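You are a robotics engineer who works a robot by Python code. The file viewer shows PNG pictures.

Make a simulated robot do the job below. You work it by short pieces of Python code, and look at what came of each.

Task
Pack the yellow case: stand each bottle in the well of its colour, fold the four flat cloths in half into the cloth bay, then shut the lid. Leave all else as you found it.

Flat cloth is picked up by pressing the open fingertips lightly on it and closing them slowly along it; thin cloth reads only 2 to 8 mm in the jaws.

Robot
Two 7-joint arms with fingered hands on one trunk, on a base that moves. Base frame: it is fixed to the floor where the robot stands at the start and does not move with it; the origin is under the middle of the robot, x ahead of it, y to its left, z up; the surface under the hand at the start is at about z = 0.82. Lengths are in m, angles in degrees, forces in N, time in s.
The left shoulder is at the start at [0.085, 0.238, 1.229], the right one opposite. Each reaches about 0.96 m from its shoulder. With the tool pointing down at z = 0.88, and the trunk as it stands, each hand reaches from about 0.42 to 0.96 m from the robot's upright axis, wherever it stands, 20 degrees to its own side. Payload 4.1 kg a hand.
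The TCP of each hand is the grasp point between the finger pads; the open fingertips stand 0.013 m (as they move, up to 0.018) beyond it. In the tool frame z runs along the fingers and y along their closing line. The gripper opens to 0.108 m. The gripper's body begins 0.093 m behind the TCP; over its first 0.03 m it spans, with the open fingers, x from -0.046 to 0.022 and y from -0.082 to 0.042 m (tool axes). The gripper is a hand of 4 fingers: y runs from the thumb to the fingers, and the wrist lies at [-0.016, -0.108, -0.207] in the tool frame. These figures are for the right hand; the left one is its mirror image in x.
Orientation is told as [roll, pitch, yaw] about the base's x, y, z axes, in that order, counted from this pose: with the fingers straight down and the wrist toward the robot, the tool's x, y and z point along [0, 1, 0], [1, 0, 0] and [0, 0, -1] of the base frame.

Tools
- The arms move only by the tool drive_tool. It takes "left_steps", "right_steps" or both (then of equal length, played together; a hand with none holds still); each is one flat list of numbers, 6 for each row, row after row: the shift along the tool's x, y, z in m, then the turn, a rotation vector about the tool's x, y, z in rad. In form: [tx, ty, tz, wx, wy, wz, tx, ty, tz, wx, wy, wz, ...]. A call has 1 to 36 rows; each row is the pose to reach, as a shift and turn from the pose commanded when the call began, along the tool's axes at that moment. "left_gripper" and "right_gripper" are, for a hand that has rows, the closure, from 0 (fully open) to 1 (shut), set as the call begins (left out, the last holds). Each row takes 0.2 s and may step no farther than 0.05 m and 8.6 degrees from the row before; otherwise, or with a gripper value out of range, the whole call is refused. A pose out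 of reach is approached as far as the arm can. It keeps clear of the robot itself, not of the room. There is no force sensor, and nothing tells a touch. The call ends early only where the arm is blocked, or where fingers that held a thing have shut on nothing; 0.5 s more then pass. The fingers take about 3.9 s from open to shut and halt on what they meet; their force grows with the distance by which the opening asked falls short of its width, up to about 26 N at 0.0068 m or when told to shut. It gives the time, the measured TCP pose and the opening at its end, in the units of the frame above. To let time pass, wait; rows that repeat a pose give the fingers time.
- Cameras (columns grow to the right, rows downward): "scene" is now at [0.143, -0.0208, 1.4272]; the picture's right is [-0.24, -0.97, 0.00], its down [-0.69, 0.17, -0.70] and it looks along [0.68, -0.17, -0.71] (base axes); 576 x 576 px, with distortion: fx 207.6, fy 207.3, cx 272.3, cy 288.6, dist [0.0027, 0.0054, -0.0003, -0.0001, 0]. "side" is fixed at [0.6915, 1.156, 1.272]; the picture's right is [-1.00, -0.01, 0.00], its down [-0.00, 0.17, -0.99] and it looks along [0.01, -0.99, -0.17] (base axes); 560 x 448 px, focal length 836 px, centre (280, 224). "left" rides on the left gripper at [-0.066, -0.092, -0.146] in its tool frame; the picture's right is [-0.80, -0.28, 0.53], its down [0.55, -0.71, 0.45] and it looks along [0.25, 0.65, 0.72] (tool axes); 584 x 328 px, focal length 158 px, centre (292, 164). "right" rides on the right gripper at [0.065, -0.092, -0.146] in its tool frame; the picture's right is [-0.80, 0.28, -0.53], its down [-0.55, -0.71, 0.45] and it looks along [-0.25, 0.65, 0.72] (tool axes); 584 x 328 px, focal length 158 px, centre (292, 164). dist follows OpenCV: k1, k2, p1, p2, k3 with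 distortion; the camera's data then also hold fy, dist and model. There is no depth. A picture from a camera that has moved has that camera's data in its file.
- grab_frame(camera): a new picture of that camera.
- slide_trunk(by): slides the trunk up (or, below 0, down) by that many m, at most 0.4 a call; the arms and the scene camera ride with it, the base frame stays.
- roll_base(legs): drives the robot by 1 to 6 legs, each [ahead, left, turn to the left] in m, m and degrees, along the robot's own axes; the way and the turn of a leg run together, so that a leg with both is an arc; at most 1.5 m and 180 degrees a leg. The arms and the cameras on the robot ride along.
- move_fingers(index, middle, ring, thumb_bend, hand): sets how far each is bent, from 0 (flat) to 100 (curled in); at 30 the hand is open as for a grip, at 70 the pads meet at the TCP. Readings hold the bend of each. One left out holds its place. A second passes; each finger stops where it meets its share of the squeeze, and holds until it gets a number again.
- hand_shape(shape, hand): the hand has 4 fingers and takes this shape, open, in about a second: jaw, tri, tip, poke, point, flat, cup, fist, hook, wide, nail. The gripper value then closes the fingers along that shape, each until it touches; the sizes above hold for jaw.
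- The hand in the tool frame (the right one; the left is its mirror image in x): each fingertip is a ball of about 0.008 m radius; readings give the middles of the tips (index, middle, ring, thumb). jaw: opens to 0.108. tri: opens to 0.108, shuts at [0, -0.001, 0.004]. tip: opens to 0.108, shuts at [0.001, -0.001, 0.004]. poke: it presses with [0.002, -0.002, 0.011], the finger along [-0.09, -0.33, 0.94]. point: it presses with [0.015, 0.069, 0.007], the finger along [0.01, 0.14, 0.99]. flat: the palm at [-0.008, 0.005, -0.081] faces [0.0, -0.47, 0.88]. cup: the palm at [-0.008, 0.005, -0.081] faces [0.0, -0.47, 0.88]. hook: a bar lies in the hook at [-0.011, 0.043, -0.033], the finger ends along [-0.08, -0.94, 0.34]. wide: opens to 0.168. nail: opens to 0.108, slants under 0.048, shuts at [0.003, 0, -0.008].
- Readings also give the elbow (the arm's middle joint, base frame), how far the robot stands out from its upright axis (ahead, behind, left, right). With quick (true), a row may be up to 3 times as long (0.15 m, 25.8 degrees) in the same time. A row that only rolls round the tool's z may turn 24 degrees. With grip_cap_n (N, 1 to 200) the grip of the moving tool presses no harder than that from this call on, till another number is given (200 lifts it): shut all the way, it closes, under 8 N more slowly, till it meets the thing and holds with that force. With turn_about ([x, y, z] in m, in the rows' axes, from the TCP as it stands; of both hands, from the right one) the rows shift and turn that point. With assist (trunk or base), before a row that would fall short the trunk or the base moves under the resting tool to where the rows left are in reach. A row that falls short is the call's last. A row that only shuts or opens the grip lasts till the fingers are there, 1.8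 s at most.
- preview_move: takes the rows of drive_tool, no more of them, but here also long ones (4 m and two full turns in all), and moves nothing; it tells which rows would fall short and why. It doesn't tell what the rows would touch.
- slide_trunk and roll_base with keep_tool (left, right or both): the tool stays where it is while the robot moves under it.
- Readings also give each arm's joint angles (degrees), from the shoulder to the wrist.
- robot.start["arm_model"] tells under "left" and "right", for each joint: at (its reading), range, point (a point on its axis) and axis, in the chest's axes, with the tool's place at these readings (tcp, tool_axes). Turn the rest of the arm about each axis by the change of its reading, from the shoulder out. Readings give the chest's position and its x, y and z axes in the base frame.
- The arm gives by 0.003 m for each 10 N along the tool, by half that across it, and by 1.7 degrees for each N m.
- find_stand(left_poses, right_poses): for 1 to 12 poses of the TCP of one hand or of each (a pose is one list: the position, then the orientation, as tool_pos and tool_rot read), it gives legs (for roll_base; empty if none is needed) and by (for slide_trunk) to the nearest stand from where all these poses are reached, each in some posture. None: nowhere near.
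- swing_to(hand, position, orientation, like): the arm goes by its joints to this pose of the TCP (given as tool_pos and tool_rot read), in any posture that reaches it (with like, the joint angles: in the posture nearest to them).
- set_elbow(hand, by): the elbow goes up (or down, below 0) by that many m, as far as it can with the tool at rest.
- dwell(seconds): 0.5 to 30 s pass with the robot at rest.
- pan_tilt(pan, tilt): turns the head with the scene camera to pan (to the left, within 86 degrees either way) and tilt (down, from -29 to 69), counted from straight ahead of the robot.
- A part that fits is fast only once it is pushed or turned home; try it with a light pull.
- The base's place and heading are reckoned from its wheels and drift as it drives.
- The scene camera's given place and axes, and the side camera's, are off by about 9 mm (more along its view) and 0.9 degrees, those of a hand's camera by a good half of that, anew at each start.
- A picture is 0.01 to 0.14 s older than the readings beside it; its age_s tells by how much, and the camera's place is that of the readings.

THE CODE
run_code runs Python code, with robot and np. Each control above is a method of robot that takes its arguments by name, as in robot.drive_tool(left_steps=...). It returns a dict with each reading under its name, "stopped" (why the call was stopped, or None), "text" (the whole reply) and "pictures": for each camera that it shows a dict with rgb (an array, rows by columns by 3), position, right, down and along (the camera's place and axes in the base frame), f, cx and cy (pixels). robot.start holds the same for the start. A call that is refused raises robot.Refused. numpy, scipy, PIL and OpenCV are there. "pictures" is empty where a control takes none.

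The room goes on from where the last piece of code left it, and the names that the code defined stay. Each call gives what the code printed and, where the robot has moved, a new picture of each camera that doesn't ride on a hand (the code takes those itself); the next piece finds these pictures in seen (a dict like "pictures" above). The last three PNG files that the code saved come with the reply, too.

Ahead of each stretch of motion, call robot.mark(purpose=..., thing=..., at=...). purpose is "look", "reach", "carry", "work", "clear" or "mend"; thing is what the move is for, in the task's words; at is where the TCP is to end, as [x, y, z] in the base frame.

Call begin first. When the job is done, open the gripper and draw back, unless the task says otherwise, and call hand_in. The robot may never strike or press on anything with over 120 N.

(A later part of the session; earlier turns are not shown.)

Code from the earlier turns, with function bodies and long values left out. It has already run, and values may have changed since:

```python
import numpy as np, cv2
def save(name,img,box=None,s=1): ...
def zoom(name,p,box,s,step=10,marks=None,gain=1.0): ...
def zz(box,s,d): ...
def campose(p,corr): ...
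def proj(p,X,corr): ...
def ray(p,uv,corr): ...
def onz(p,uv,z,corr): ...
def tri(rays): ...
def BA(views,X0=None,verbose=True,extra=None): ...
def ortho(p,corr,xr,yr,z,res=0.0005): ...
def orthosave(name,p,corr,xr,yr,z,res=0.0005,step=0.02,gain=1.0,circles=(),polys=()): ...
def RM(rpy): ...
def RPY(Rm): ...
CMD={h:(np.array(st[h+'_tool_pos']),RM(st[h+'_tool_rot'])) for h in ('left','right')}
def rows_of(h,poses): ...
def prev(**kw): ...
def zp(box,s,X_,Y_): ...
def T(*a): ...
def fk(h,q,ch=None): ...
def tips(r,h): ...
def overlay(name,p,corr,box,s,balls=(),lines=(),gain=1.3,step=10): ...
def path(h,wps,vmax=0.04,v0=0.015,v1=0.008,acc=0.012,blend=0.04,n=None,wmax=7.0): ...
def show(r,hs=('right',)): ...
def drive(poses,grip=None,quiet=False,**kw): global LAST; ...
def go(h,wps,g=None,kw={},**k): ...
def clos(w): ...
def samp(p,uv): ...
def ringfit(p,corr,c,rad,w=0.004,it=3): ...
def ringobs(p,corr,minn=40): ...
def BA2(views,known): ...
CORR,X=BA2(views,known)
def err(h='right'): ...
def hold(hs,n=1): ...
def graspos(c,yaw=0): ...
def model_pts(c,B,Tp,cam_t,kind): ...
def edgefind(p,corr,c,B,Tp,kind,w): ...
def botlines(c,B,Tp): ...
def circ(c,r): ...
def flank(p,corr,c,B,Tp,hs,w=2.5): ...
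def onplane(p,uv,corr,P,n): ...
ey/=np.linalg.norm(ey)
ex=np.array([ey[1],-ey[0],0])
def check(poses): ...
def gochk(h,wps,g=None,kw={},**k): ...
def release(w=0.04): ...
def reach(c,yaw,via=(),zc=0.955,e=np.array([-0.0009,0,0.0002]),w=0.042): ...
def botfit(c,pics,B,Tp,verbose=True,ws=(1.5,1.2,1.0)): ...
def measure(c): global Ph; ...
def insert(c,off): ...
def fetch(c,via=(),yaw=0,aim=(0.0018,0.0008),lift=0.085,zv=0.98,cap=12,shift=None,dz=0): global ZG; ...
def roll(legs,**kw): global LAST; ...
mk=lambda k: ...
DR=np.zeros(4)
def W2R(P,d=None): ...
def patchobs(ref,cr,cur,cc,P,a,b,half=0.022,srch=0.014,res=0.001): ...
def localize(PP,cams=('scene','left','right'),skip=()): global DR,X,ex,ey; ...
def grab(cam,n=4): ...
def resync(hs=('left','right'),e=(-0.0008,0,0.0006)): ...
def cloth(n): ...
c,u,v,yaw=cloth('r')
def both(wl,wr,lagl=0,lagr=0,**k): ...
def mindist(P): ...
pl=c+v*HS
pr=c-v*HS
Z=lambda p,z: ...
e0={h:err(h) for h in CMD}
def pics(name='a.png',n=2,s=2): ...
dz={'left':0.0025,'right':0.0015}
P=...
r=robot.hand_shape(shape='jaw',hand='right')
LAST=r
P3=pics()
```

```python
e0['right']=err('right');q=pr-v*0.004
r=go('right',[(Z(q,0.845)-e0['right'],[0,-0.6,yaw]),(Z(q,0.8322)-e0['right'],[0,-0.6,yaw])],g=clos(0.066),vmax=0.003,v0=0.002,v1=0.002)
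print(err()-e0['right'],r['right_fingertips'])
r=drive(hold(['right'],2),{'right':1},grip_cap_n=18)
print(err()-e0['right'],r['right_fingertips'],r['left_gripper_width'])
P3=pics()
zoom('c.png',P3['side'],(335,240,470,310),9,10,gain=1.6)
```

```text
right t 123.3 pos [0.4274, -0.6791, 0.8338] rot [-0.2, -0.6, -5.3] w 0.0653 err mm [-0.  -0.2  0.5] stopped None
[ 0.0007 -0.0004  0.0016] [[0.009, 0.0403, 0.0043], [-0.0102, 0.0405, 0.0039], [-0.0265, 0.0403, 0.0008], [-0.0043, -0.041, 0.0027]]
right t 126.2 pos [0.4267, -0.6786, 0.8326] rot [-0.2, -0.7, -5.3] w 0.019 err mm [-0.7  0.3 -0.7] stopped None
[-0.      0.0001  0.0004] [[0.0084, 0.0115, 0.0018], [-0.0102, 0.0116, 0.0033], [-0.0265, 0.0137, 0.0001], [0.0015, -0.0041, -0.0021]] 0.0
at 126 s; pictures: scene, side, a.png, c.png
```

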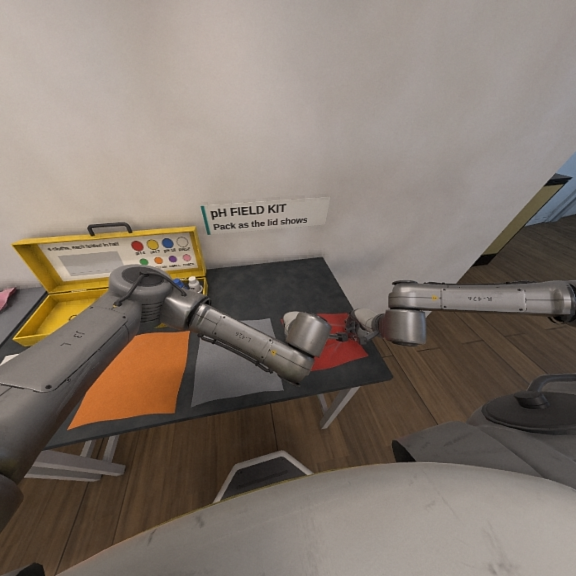

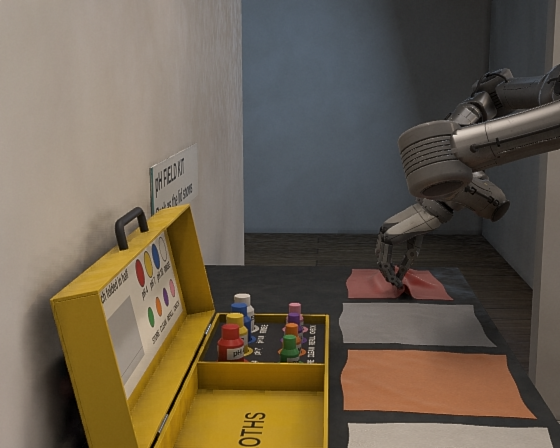

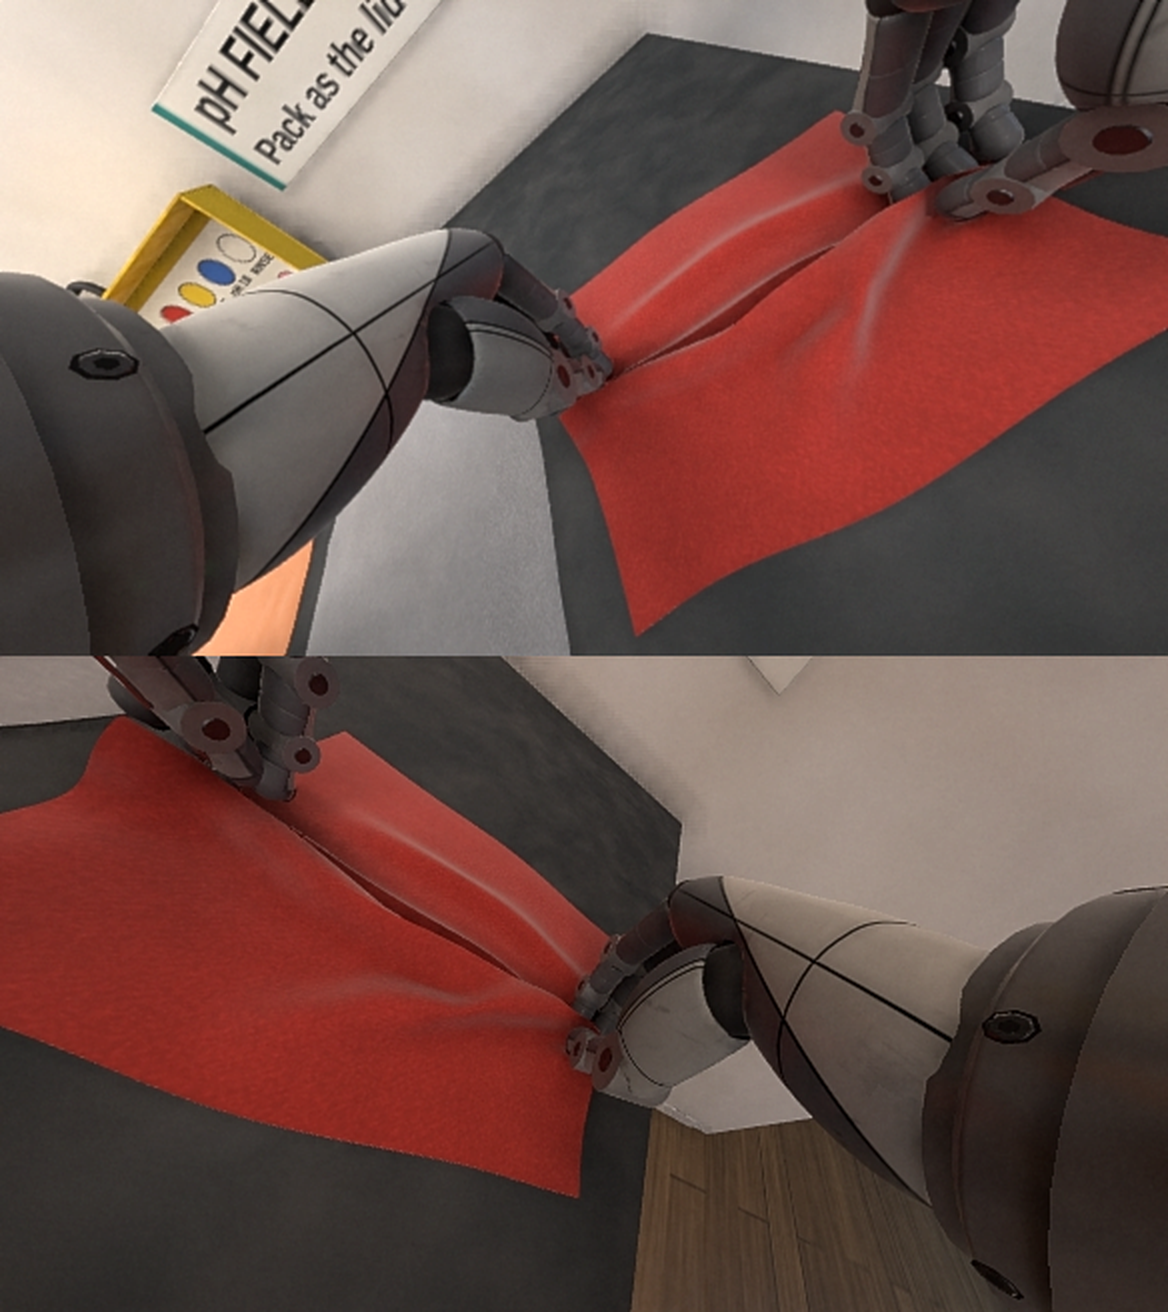

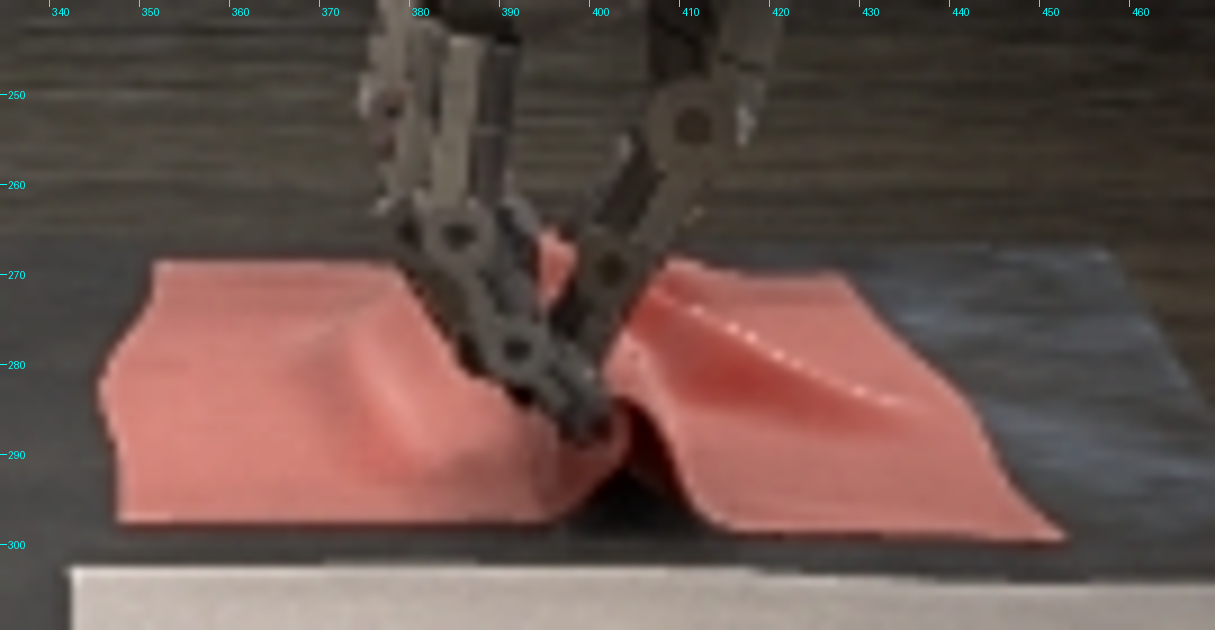

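```python
print(LAST['text'])
P3={k:grab(k,6) for k in ['scene','side','left','right']}
overlay('a.png',P3['left'],CORR['left'],(400,30,560,150),7,[(q,0.008) for q in tips(LAST,'right')],gain=1.8)
overlay('b.png',P3['right'],CORR['right'],(30,0,190,120),7,[(q,0.008) for q in tips(LAST,'left')],gain=2.2)
zoom('c.png',P3['right'],(240,140,360,240),8,10,gain=2.2)
```

```text
time_s: 126.2
left_tool_pos: [0.4448, -0.4886, 0.8519]
left_tool_rot: [0.0, 0.1, -5.5]
left_gripper_width: 0.0
left_shape: jaw
left_bend: [63.0, 70.0, 70.0, 70.0]
left_fingertips: [[-0.0104, 0.0155, 0.0059], [0.0097, 0.0097, 0.0015], [0.0269, 0.007, 0.0001], [-0.0047, 0.0072, 0.0008]]
left_joint angles: [78.1, 6.8, -99.0, 110.6, 35.1, -92.7, 122.6]
left_elbow: [0.447, -0.145, 1.134]
right_tool_pos: [0.4267, -0.6786, 0.8326]
right_tool_rot: [-0.2, -0.7, -5.3]
right_gripper_width: 0.019
right_shape: jaw
right_bend: [70.0, 68.0, 66.0, 63.0]
right_fingertips: [[0.0084, 0.0115, 0.0018], [-0.0102, 0.0116, 0.0033], [-0.0265, 0.0137, 0.0001], [0.0015, -0.0041, -0.0021]]
right_joint angles: [27.2, 88.4, -55.1, 130.3, -150.2, 53.2, -101.9]
right_elbow: [0.152, -0.92, 1.214]
right joints allow a turn about the tool's z of: [40.0, -30.0]
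trunk travel left (down, up): [-0.731, 0.209]
robot x, y, heading: [-0.0099, -0.3045, -0.4]
stands out: [0.53, 0.29, 0.31, 0.69]
chest position: [-0.0036, -0.3082, 1.2242]
chest axes: [[1.0, -0.0065, -0.003], [0.0065, 1.0, 0.0022], [0.003, -0.0023, 1.0]]
head pan, tilt: [-13.7, 45.3]
at 126 s; pictures: a.png, b.png, c.png
```

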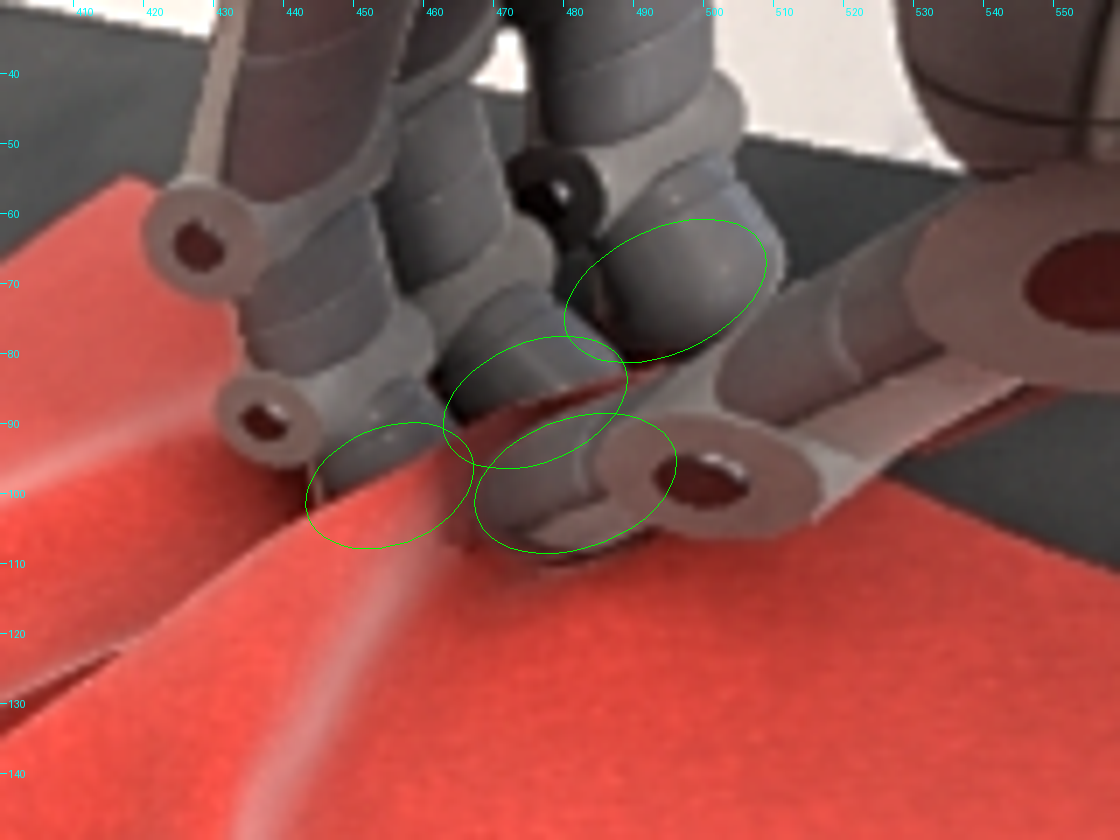

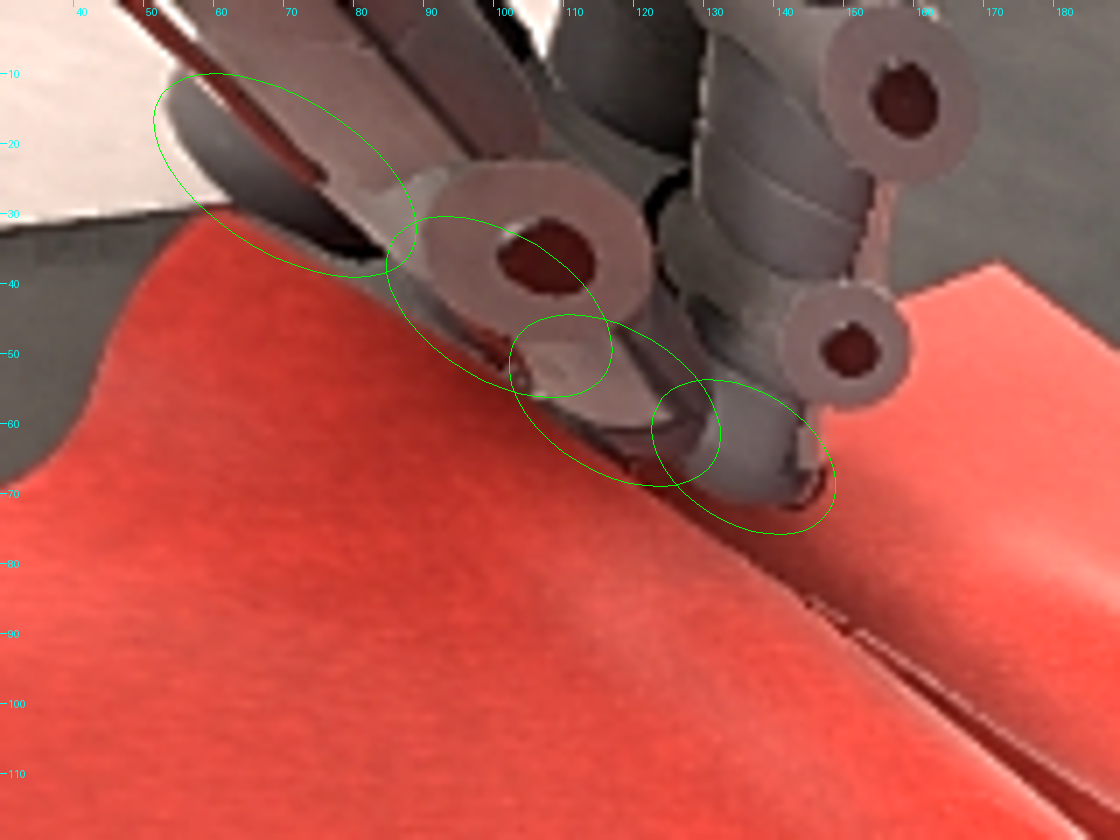

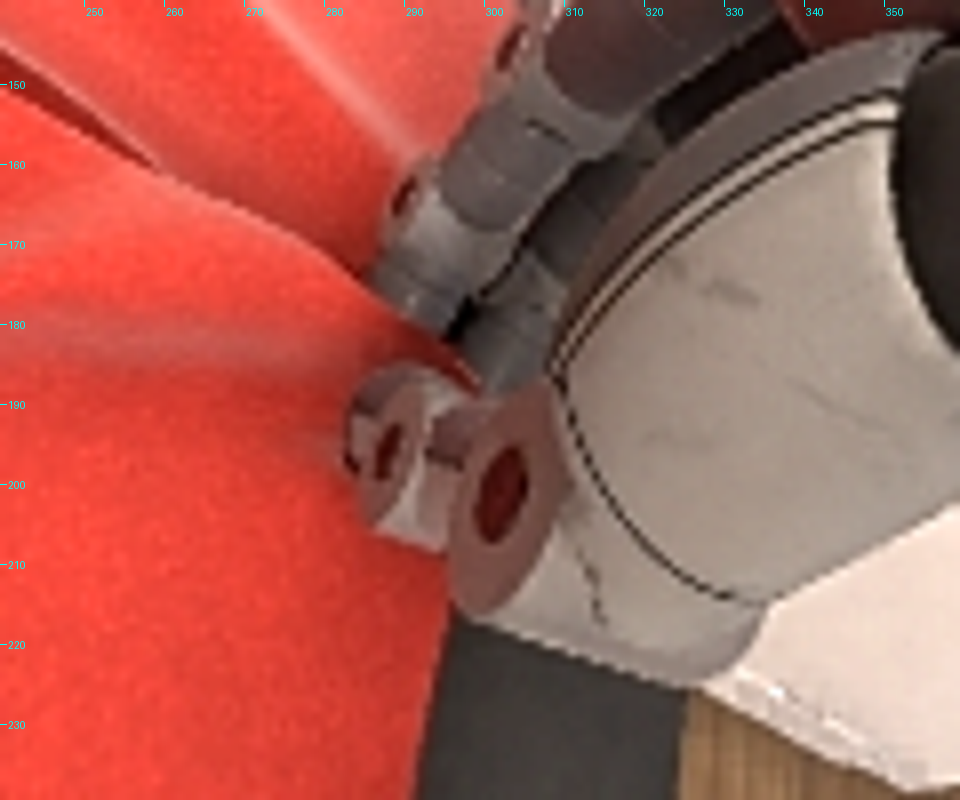

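```python
e0['left']=err('left');q=pl.copy()
r=go('left',[(Z(q,0.862)-e0['left'],[0,-0.6,yaw])],g=clos(0.058),vmax=0.002,v0=0.002,v1=0.002)
r=go('left',[(Z(q,0.8315)-e0['left'],[0,-0.6,yaw])],vmax=0.008,v0=0.006,v1=0.003)
print(err('left')-e0['left'],r['left_fingertips'])
Pq=pics('b.png',s=1.5)
r=drive(hold(['left'],2),{'left':1},grip_cap_n=18)
print(err('left')-e0['left'],r['left_fingertips'],r['left_bend'],r['right_gripper_width'],r['right_fingertips'],r['right_bend'])
P3=pics()
zoom('c.png',P3['side'],(335,240,470,310),9,10,gain=1.6)
```

```text
left t 128.0 pos [0.4445, -0.4897, 0.8619] rot [0.0, -0.8, -5.5] w 0.0574 err mm [-0.3  0.1 -0.8] stopped None
left t 129.3 pos [0.4447, -0.49, 0.8328] rot [0.0, -0.7, -5.5] w 0.0575 err mm [-0.1 -0.2  0.6] stopped None
[-0.0001 -0.0004  0.0013] [[-0.0092, 0.0368, 0.0053], [0.0101, 0.0374, 0.0047], [0.0277, 0.037, 0.0006], [0.004, -0.0367, 0.0025]]
left t 132.6 pos [0.4451, -0.4899, 0.8329] rot [0.0, -0.8, -5.6] w 0.0058 err mm [ 0.3 -0.1  0.7] stopped None
[ 0.0003 -0.0003  0.0014] [[-0.0078, 0.0086, 0.0024], [0.0095, 0.0028, 0.0041], [0.0268, 0.0032, 0.0], [-0.0016, -0.0076, 0.0007]] [71.0, 71.0, 71.0, 67.0] 0.005 [[0.0089, 0.01, 0.0037], [-0.0092, 0.0101, 0.0049], [-0.0271, 0.0018, 0.0005], [0.0015, -0.0042, -0.0008]] [69.0, 67.0, 71.0, 68.0]
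at 133 s; pictures: scene, side, b.png, a.png, c.png
```

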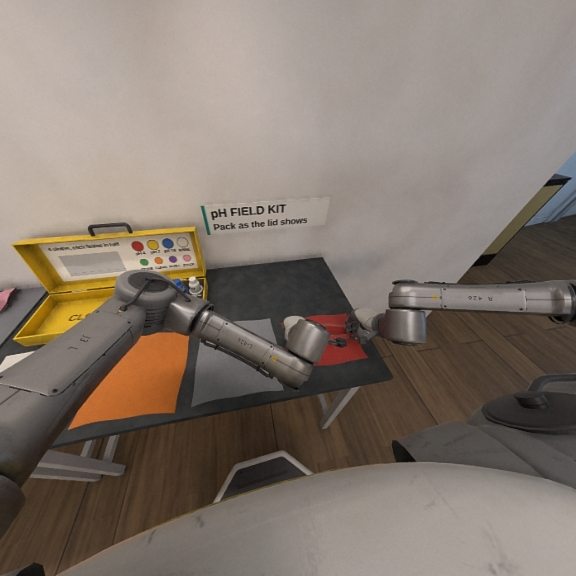

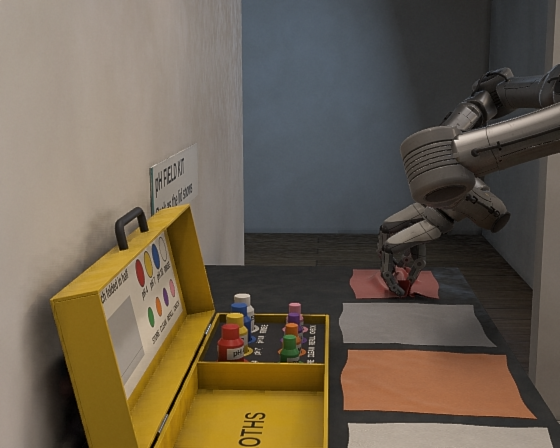

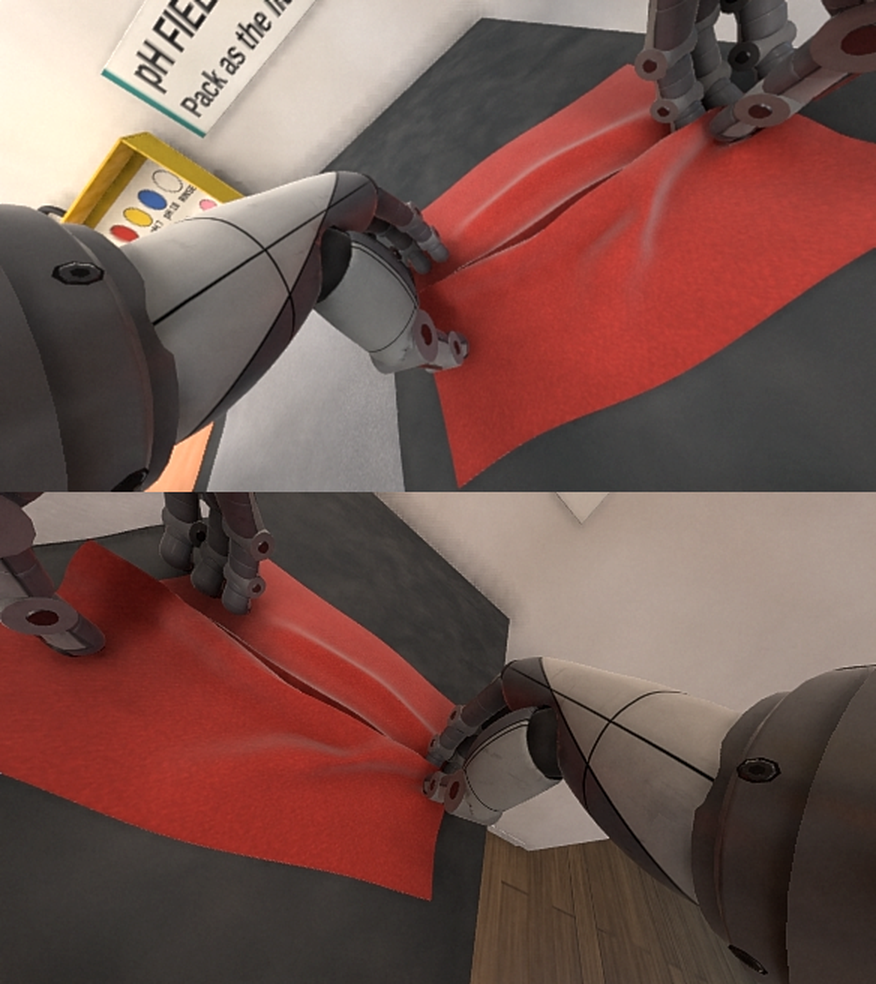

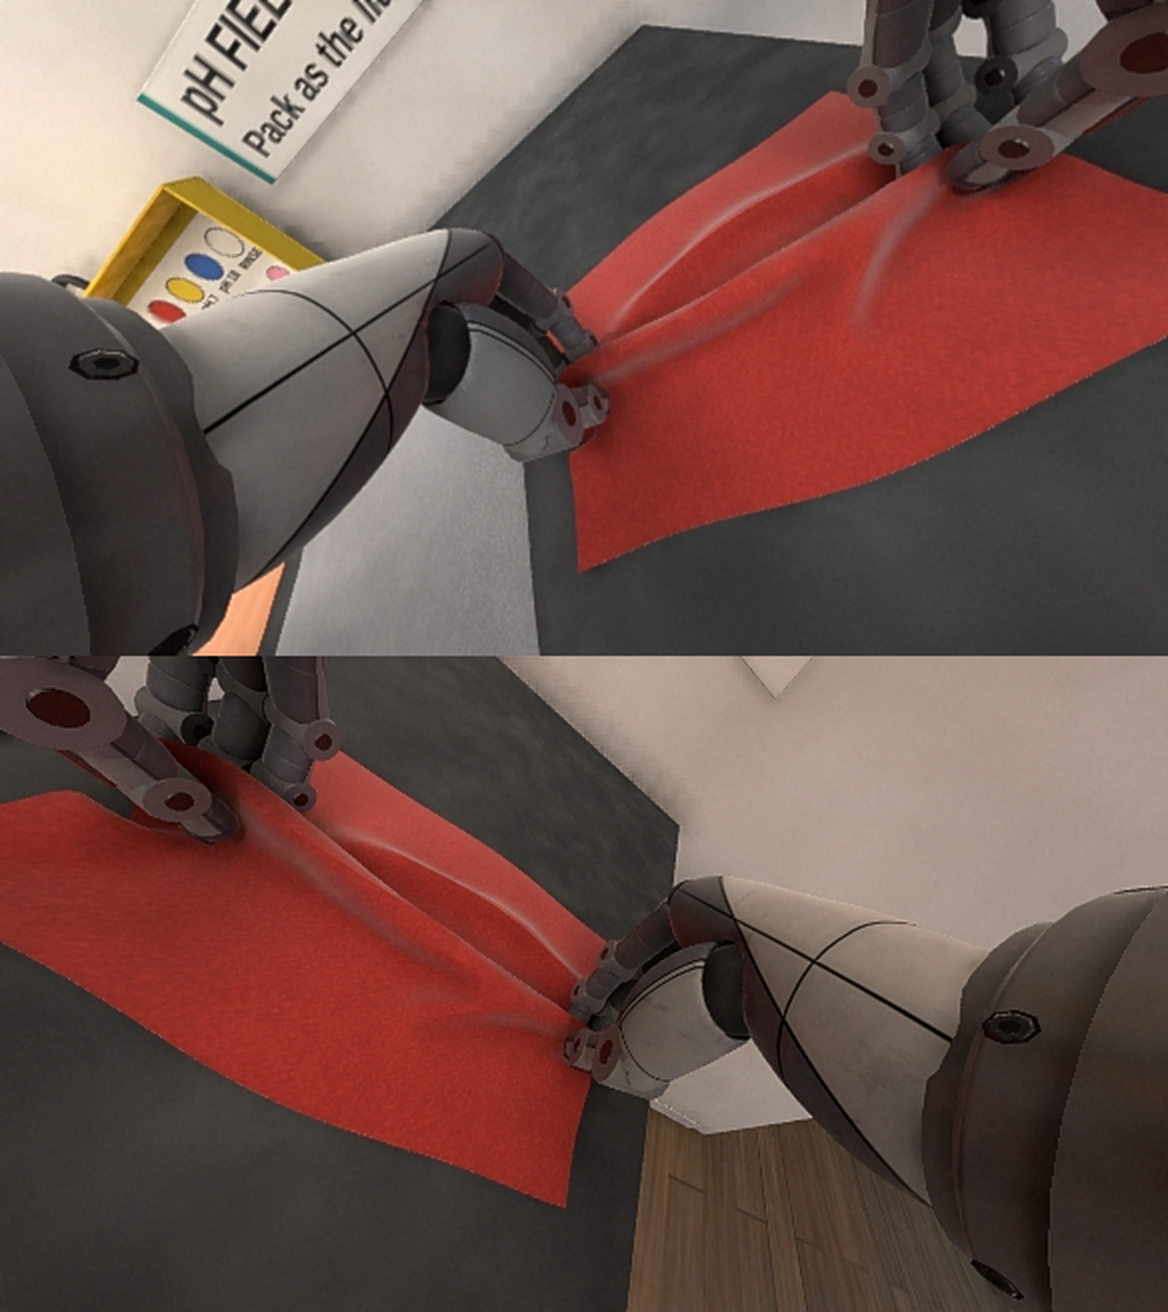

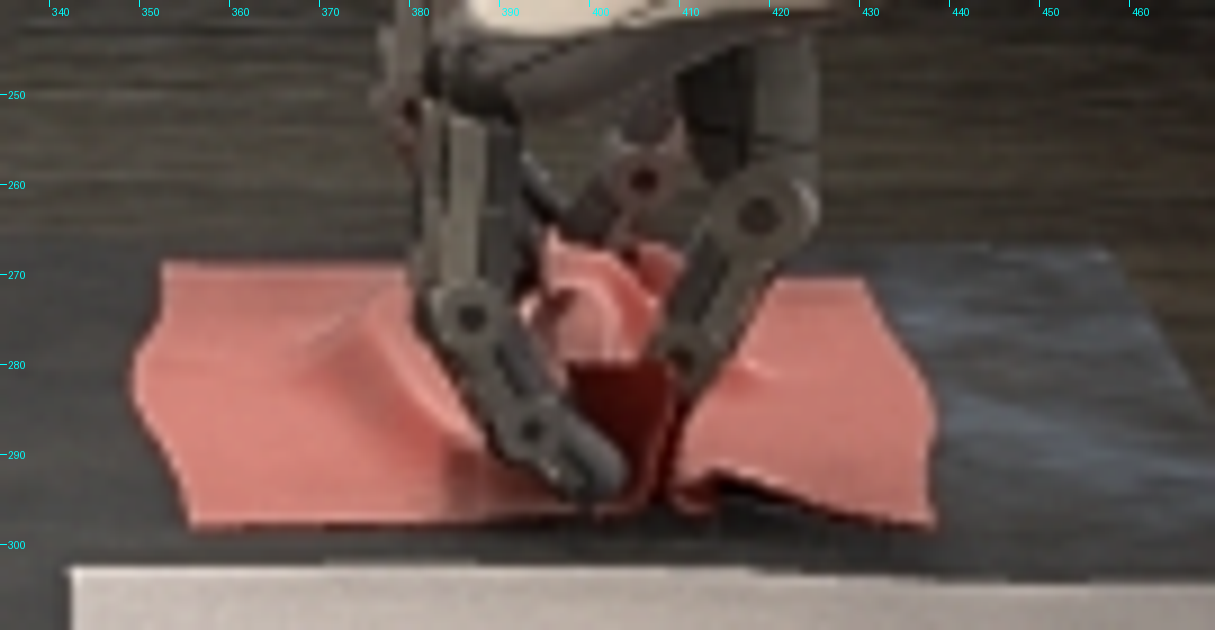

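```python
robot.mark(purpose='work',thing='red cloth',at=[float(pr[0]),float(pr[1]),0.985])
P=both([(Z(CMD['left'][0],0.985),CMD['left'][1])],[(Z(CMD['right'][0],0.985),CMD['right'][1])],vmax=0.025,v0=0.006,v1=0.01,acc=0.005)
assert check(P)
r=drive(P)
def fing(r):
    for h in('left','right'): print(h,r[h+'_gripper_width'],r[h+'_bend'],r[h+'_fingertips'])
fing(r)
P3=pics()
zoom('c.png',P3['side'],(335,180,470,310),7,10,gain=1.6)
```

```text
left t 135.2 pos [0.4446, -0.4896, 0.9849] rot [0.0, -0.7, -5.5] w 0.0019 err mm [-0.2  0.2 -0.1] stopped None
right t 135.2 pos [0.4262, -0.6787, 0.9842] rot [0.2, -0.6, -5.3] w 0.0022 err mm [-1.2  0.2 -0.8] stopped None
left 0.0019 [71.0, 71.0, 72.0, 68.0] [[-0.0082, 0.008, 0.0032], [0.0073, 0.0036, 0.0047], [0.0272, 0.0005, -0.0002], [-0.0016, -0.0076, 0.0007]]
right 0.0022 [70.0, 68.0, 71.0, 69.0] [[0.0089, 0.0086, 0.004], [-0.0093, 0.008, 0.0066], [-0.027, 0.0017, -0.0001], [0.0017, -0.0047, 0.0006]]
at 135 s; pictures: scene, side, a.png, c.png
```

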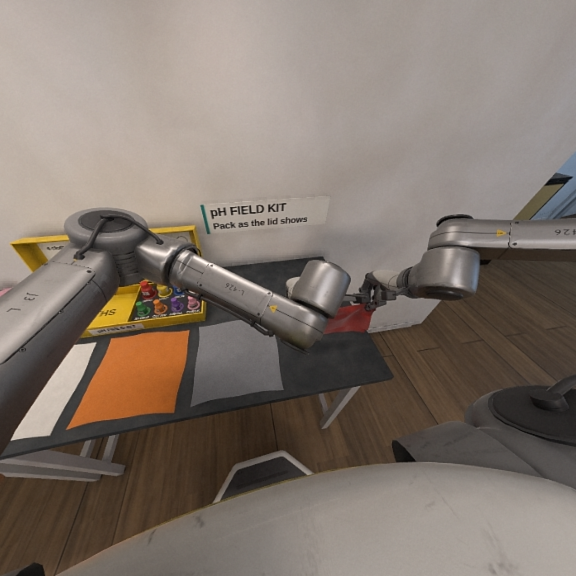

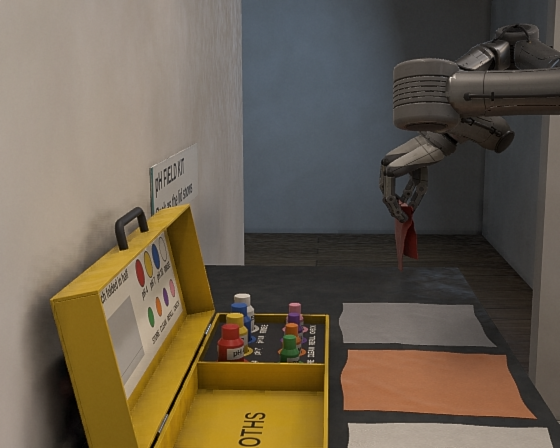

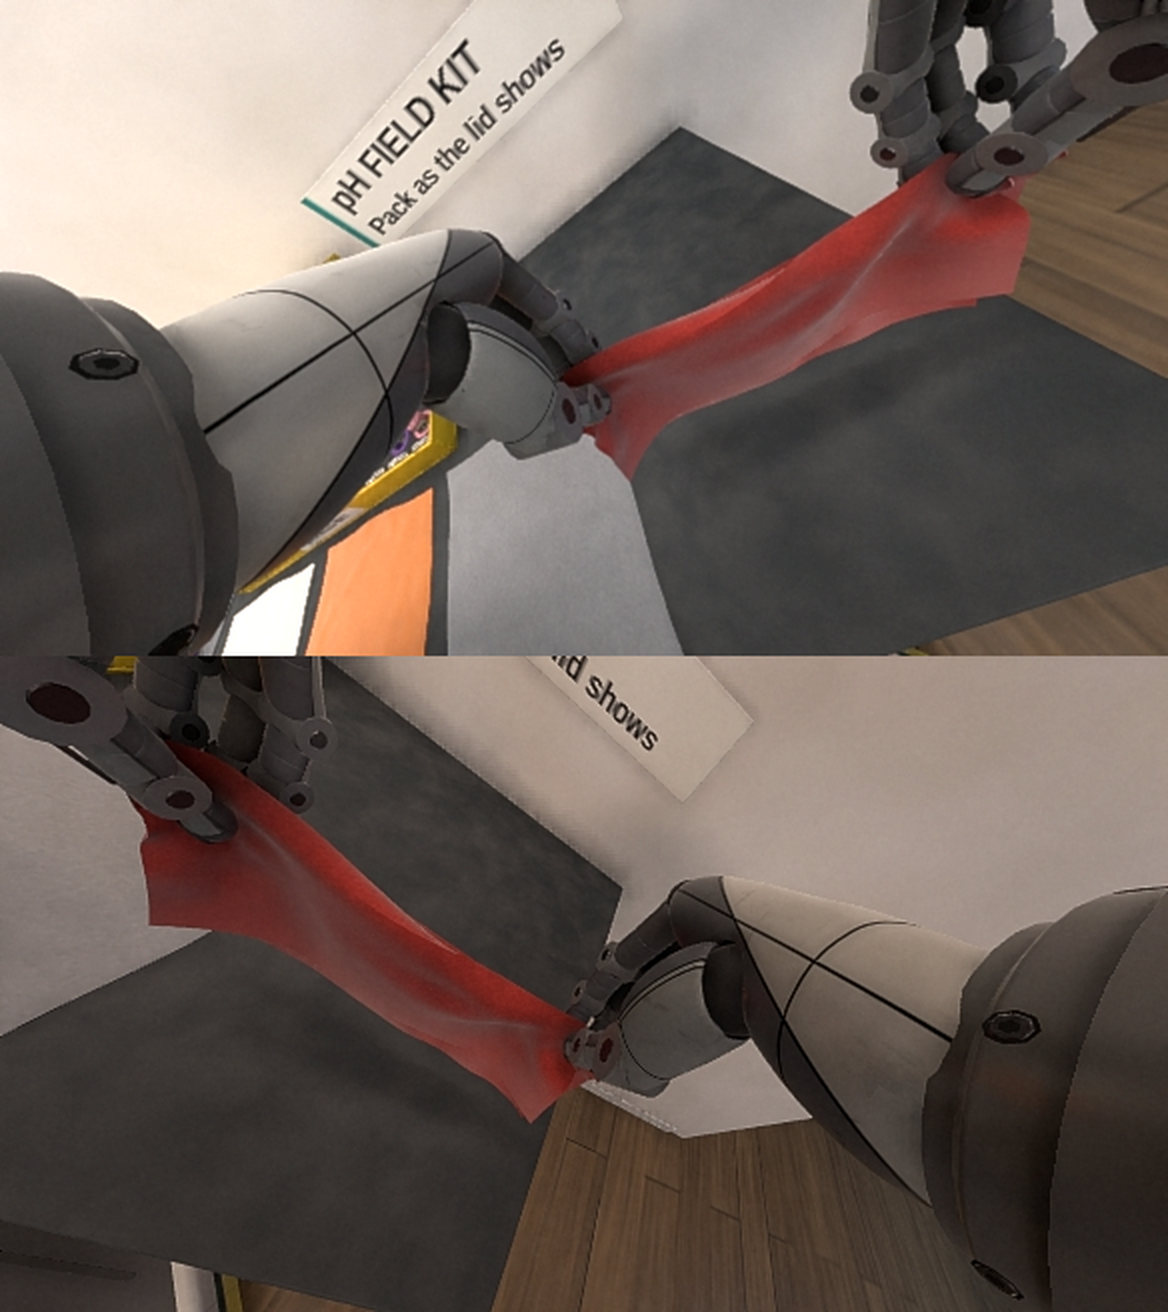

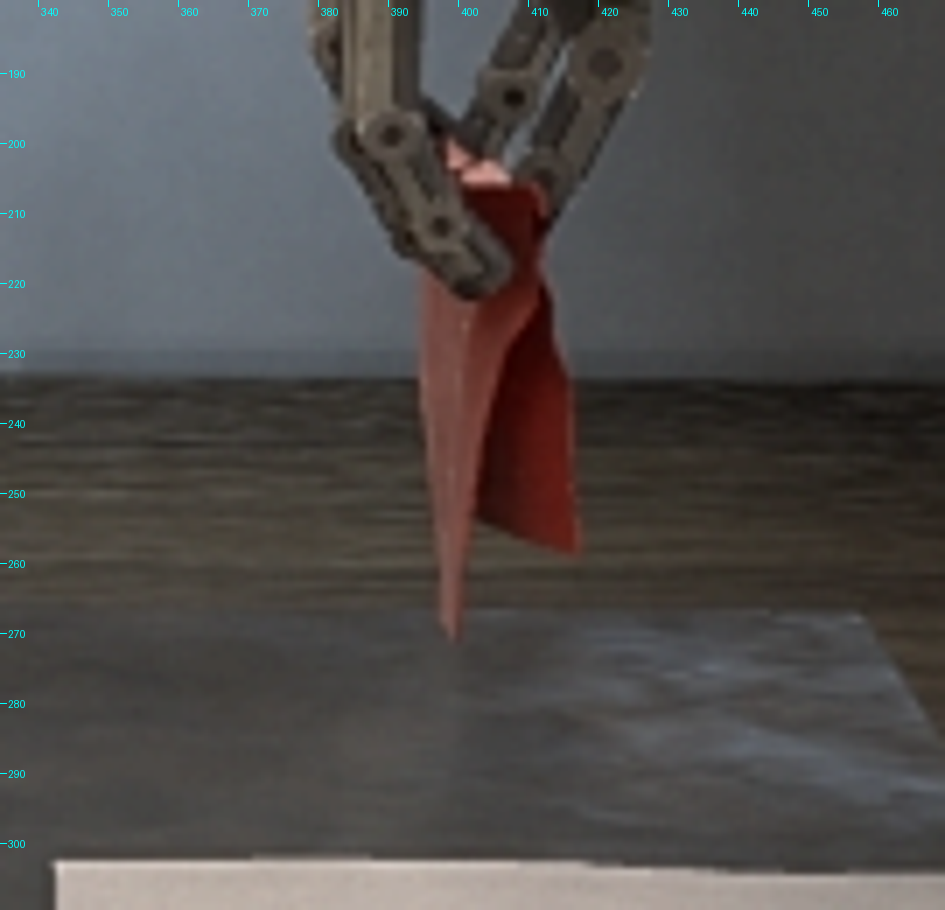

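```python
def bay(s,t,z):
    o=(X['k_FL']+X['k_DF'])/2; o=o-ex*((o-X['k_FL'])@ex)
    return Z(o+ex*s+ey*t,z)
byaw=lambda: np.degrees(np.arctan2(ex[1],ex[0]))
print(bay(0,0,0.867),bay(0.135,0,0.845),(X['k_FL']-X['k_DF'])@ey)
lp=[];rp=[]
for n in 'gw':
    c_,u_,v_,y_=cloth(n)
    lp.append(list(Z(c_+v_*0.095,0.833))+[0,0,y_]);rp.append(list(Z(c_-v_*0.095,0.833))+[0,0,y_])
for s_,z_ in ((0.14,0.845),(0.14,0.93)):
    lp.append(list(bay(s_,0.095,z_))+[0,0,byaw()]);rp.append(list(bay(s_,-0.095,z_))+[0,0,byaw()])
fl=lambda L:[[float(v) for v in p] for p in L]
print(robot.find_stand(left_poses=fl(lp),right_poses=fl(rp))['text'])
```

```text
[0.6348 0.1921 0.867 ] [0.7695 0.184  0.845 ] 0.3159911160930508
legs: [[0.15, 0.3, 0.0]]
by: 0.1
at 136 s; pictures: scene, side
```

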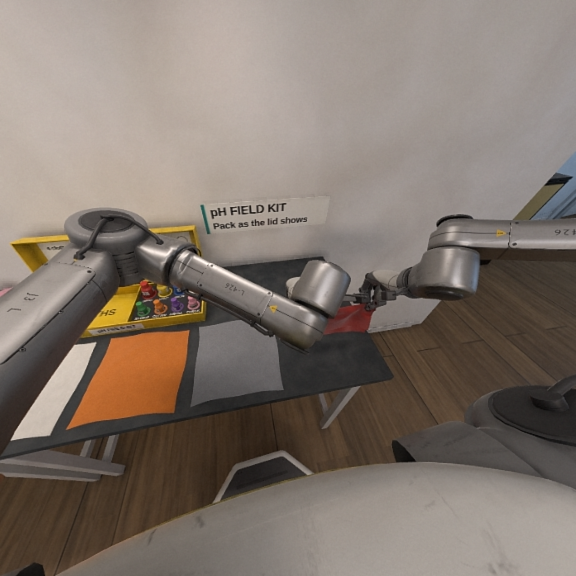

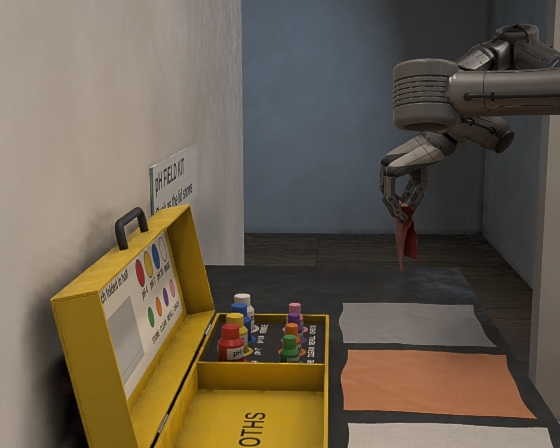

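```python
for bx,by in ((0.0,0.0),(0.015,0.0)):
    sh=np.array([-0.01-bx,-0.3045-by,0])
    seqL=[];seqR=[]
    for s_,z_ in ((-0.05,0.955),(0.06,0.915),(0.14,0.845),(0.14,0.93)):
        seqL.append((bay(s_,0.095,z_)+sh,[0,0,byaw()]));seqR.append((bay(s_,-0.095,z_)+sh,[0,0,byaw()]))
    for n in 'wg':
        c_,u_,v_,y_=cloth(n)
        for z_ in (0.9,0.833):
            seqL.append((Z(c_+v_*0.095,z_)+sh,[0,0,y_]));seqR.append((Z(c_-v_*0.095,z_)+sh,[0,0,y_]))
    print(bx,by,prev(left=seqL,right=seqR).split('fingertips')[0])
```

```text
0.0 0.0 every row is in reach
left 
0.015 0.0 every row is in reach
left
at 136 s; pictures: scene, side
```

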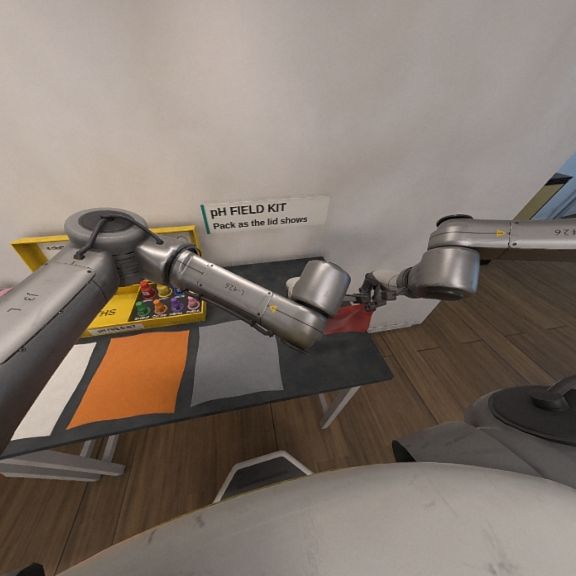

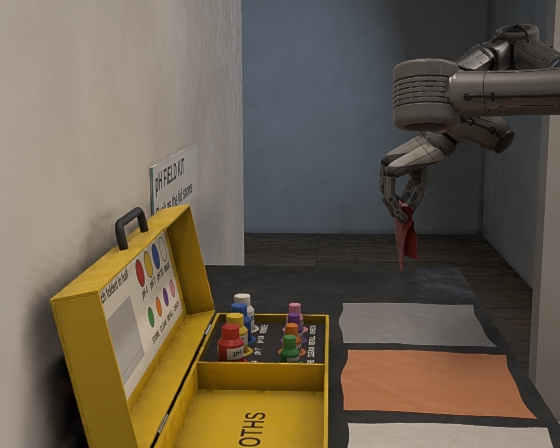

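```python
robot.mark(purpose='carry',thing='red cloth',at=list(map(float,bay(0.135,-0.095,0.845))))
r=roll([[0.012,0.305,0]]);fing(r)
P4={k:grab(k,2) for k in ['scene','left','right']}
DR[:3]=0;localize(P4,cams=('scene',),skip=('t_r',))
def pair(wps,**k):
    """both hands keep their places on the cloth; wps give the middle between them and its yaw"""
    m=(CMD['left'][0]+CMD['right'][0])/2;d=CMD['left'][0]-CMD['right'][0];y0=np.degrees(np.arctan2(-d[0],d[1]))
    CMD['mid']=(m,RM([0,0,y0]));M=path('mid',wps,**k);Q0=CMD.pop('mid')[1]
    return {h:[(p+Q@Q0.T@(CMD[h][0]-m),Q@Q0.T@CMD[h][1]) for p,Q in M] for h in('left','right')}
by=byaw()
P=pair([(bay(-0.12,-0.12,0.985),[0,0,by]),(bay(-0.05,0,0.965),[0,0,by])],vmax=0.04,v0=0.008,v1=0.008,acc=0.006,blend=0.06)
assert check(P)
r=drive(P);fing(r)
P4=pics()
zoom('c.png',P4['side'],(180,200,440,448),4,10,gain=1.4)
```

```text
base [ 0.0085 -0.0023 -0.8   ] None
left t 139.1 pos [0.4588, -0.1907, 0.9844] rot [0.0, -0.7, -6.1] w 0.0018 err mm [-3.2  0.  -0.6] stopped None
right t 139.1 pos [0.4385, -0.3797, 0.9838] rot [0.2, -0.6, -5.9] w 0.0022 err mm [-4.8  0.  -1.2] stopped None
left 0.0018 [71.0, 71.0, 72.0, 68.0] [[-0.0082, 0.008, 0.0032], [0.0073, 0.0036, 0.0047], [0.0272, 0.0005, -0.0002], [-0.0016, -0.0076, 0.0007]]
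right 0.0022 [70.0, 68.0, 71.0, 69.0] [[0.0089, 0.0086, 0.004], [-0.0093, 0.008, 0.0066], [-0.027, 0.0017, -0.0001], [0.0017, -0.0047, 0.0006]]
n {'scene': 17} drift mm/deg [-0.7995 -0.9731 -0.0119] -0.419 mad 0.06
PREVIEW left hand would fall short: row 10 (row 10: joint 4, 6 at its end (1 is at the shoulder); short by 0.02 m and 0.0 degrees; another posture of the arm reaches the last pose; with assist the robot looks for a place from which the rows are in reach)
left fingertips at the last pose, as now bent (base frame): [[0.598, 0.278, 0.961], [0.594, 0.295, 0.959], [0.593, 0.314, 0.964], [0.584, 0.286, 0.963]]
right fingertips at the last pose, as now bent (base frame): [[0.585, 0.107, 0.962], [0.582, 0.089, 0.96], [0.575, 0.071, 0.965], [0.57, 0.101, 0.964]]
Traceback (most recent call last):
  File "code49", line 13, in <module>
    assert check(P)
           ~~~~~^^^
AssertionError
at 139 s; pictures: scene, side
```

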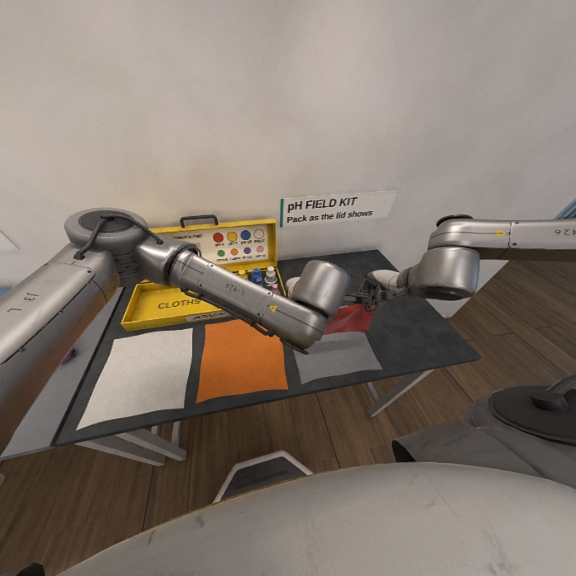

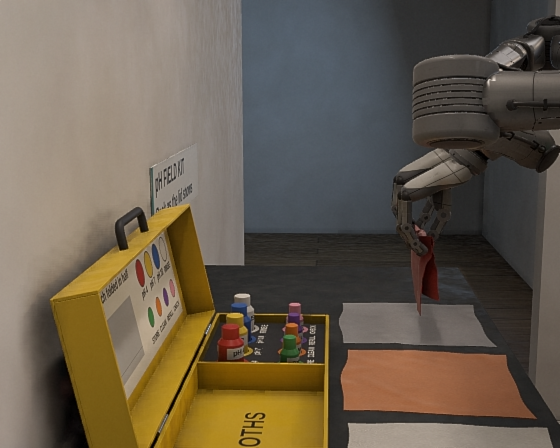

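```python
resync(e=(-0.0006,0,-0.0006))
P=pair([(bay(-0.06,-0.30,0.985),[0,0,by]),(bay(-0.05,0,0.965),[0,0,by])],vmax=0.04,v0=0.008,v1=0.008,acc=0.006,blend=0.08)
assert check(P)
r=drive(P);fing(r)
P4=pics()
zoom('c.png',P4['side'],(180,200,440,448),4,10,gain=1.4)
```

```text
left t 144.2 pos [0.5912, 0.2883, 0.9638] rot [-0.3, -0.7, -3.6] w 0.001 err mm [-0.8  0.9 -1.5] stopped None
right t 144.2 pos [0.5788, 0.0985, 0.9638] rot [0.1, -0.6, -3.7] w 0.0002 err mm [-1.   0.8 -0.9] stopped None
left 0.001 [70.0, 70.0, 72.0, 69.0] [[-0.0097, 0.0075, 0.0034], [0.0079, 0.0045, 0.0061], [0.0272, 0.0005, -0.0002], [-0.0019, -0.0057, 0.001]]
right 0.0002 [70.0, 70.0, 72.0, 70.0] [[0.0089, 0.0086, 0.004], [-0.0098, 0.0062, 0.0066], [-0.0268, 0.0012, -0.0004], [0.0019, -0.0046, 0.0008]]
at 144 s; pictures: scene, side, a.png, c.png
```

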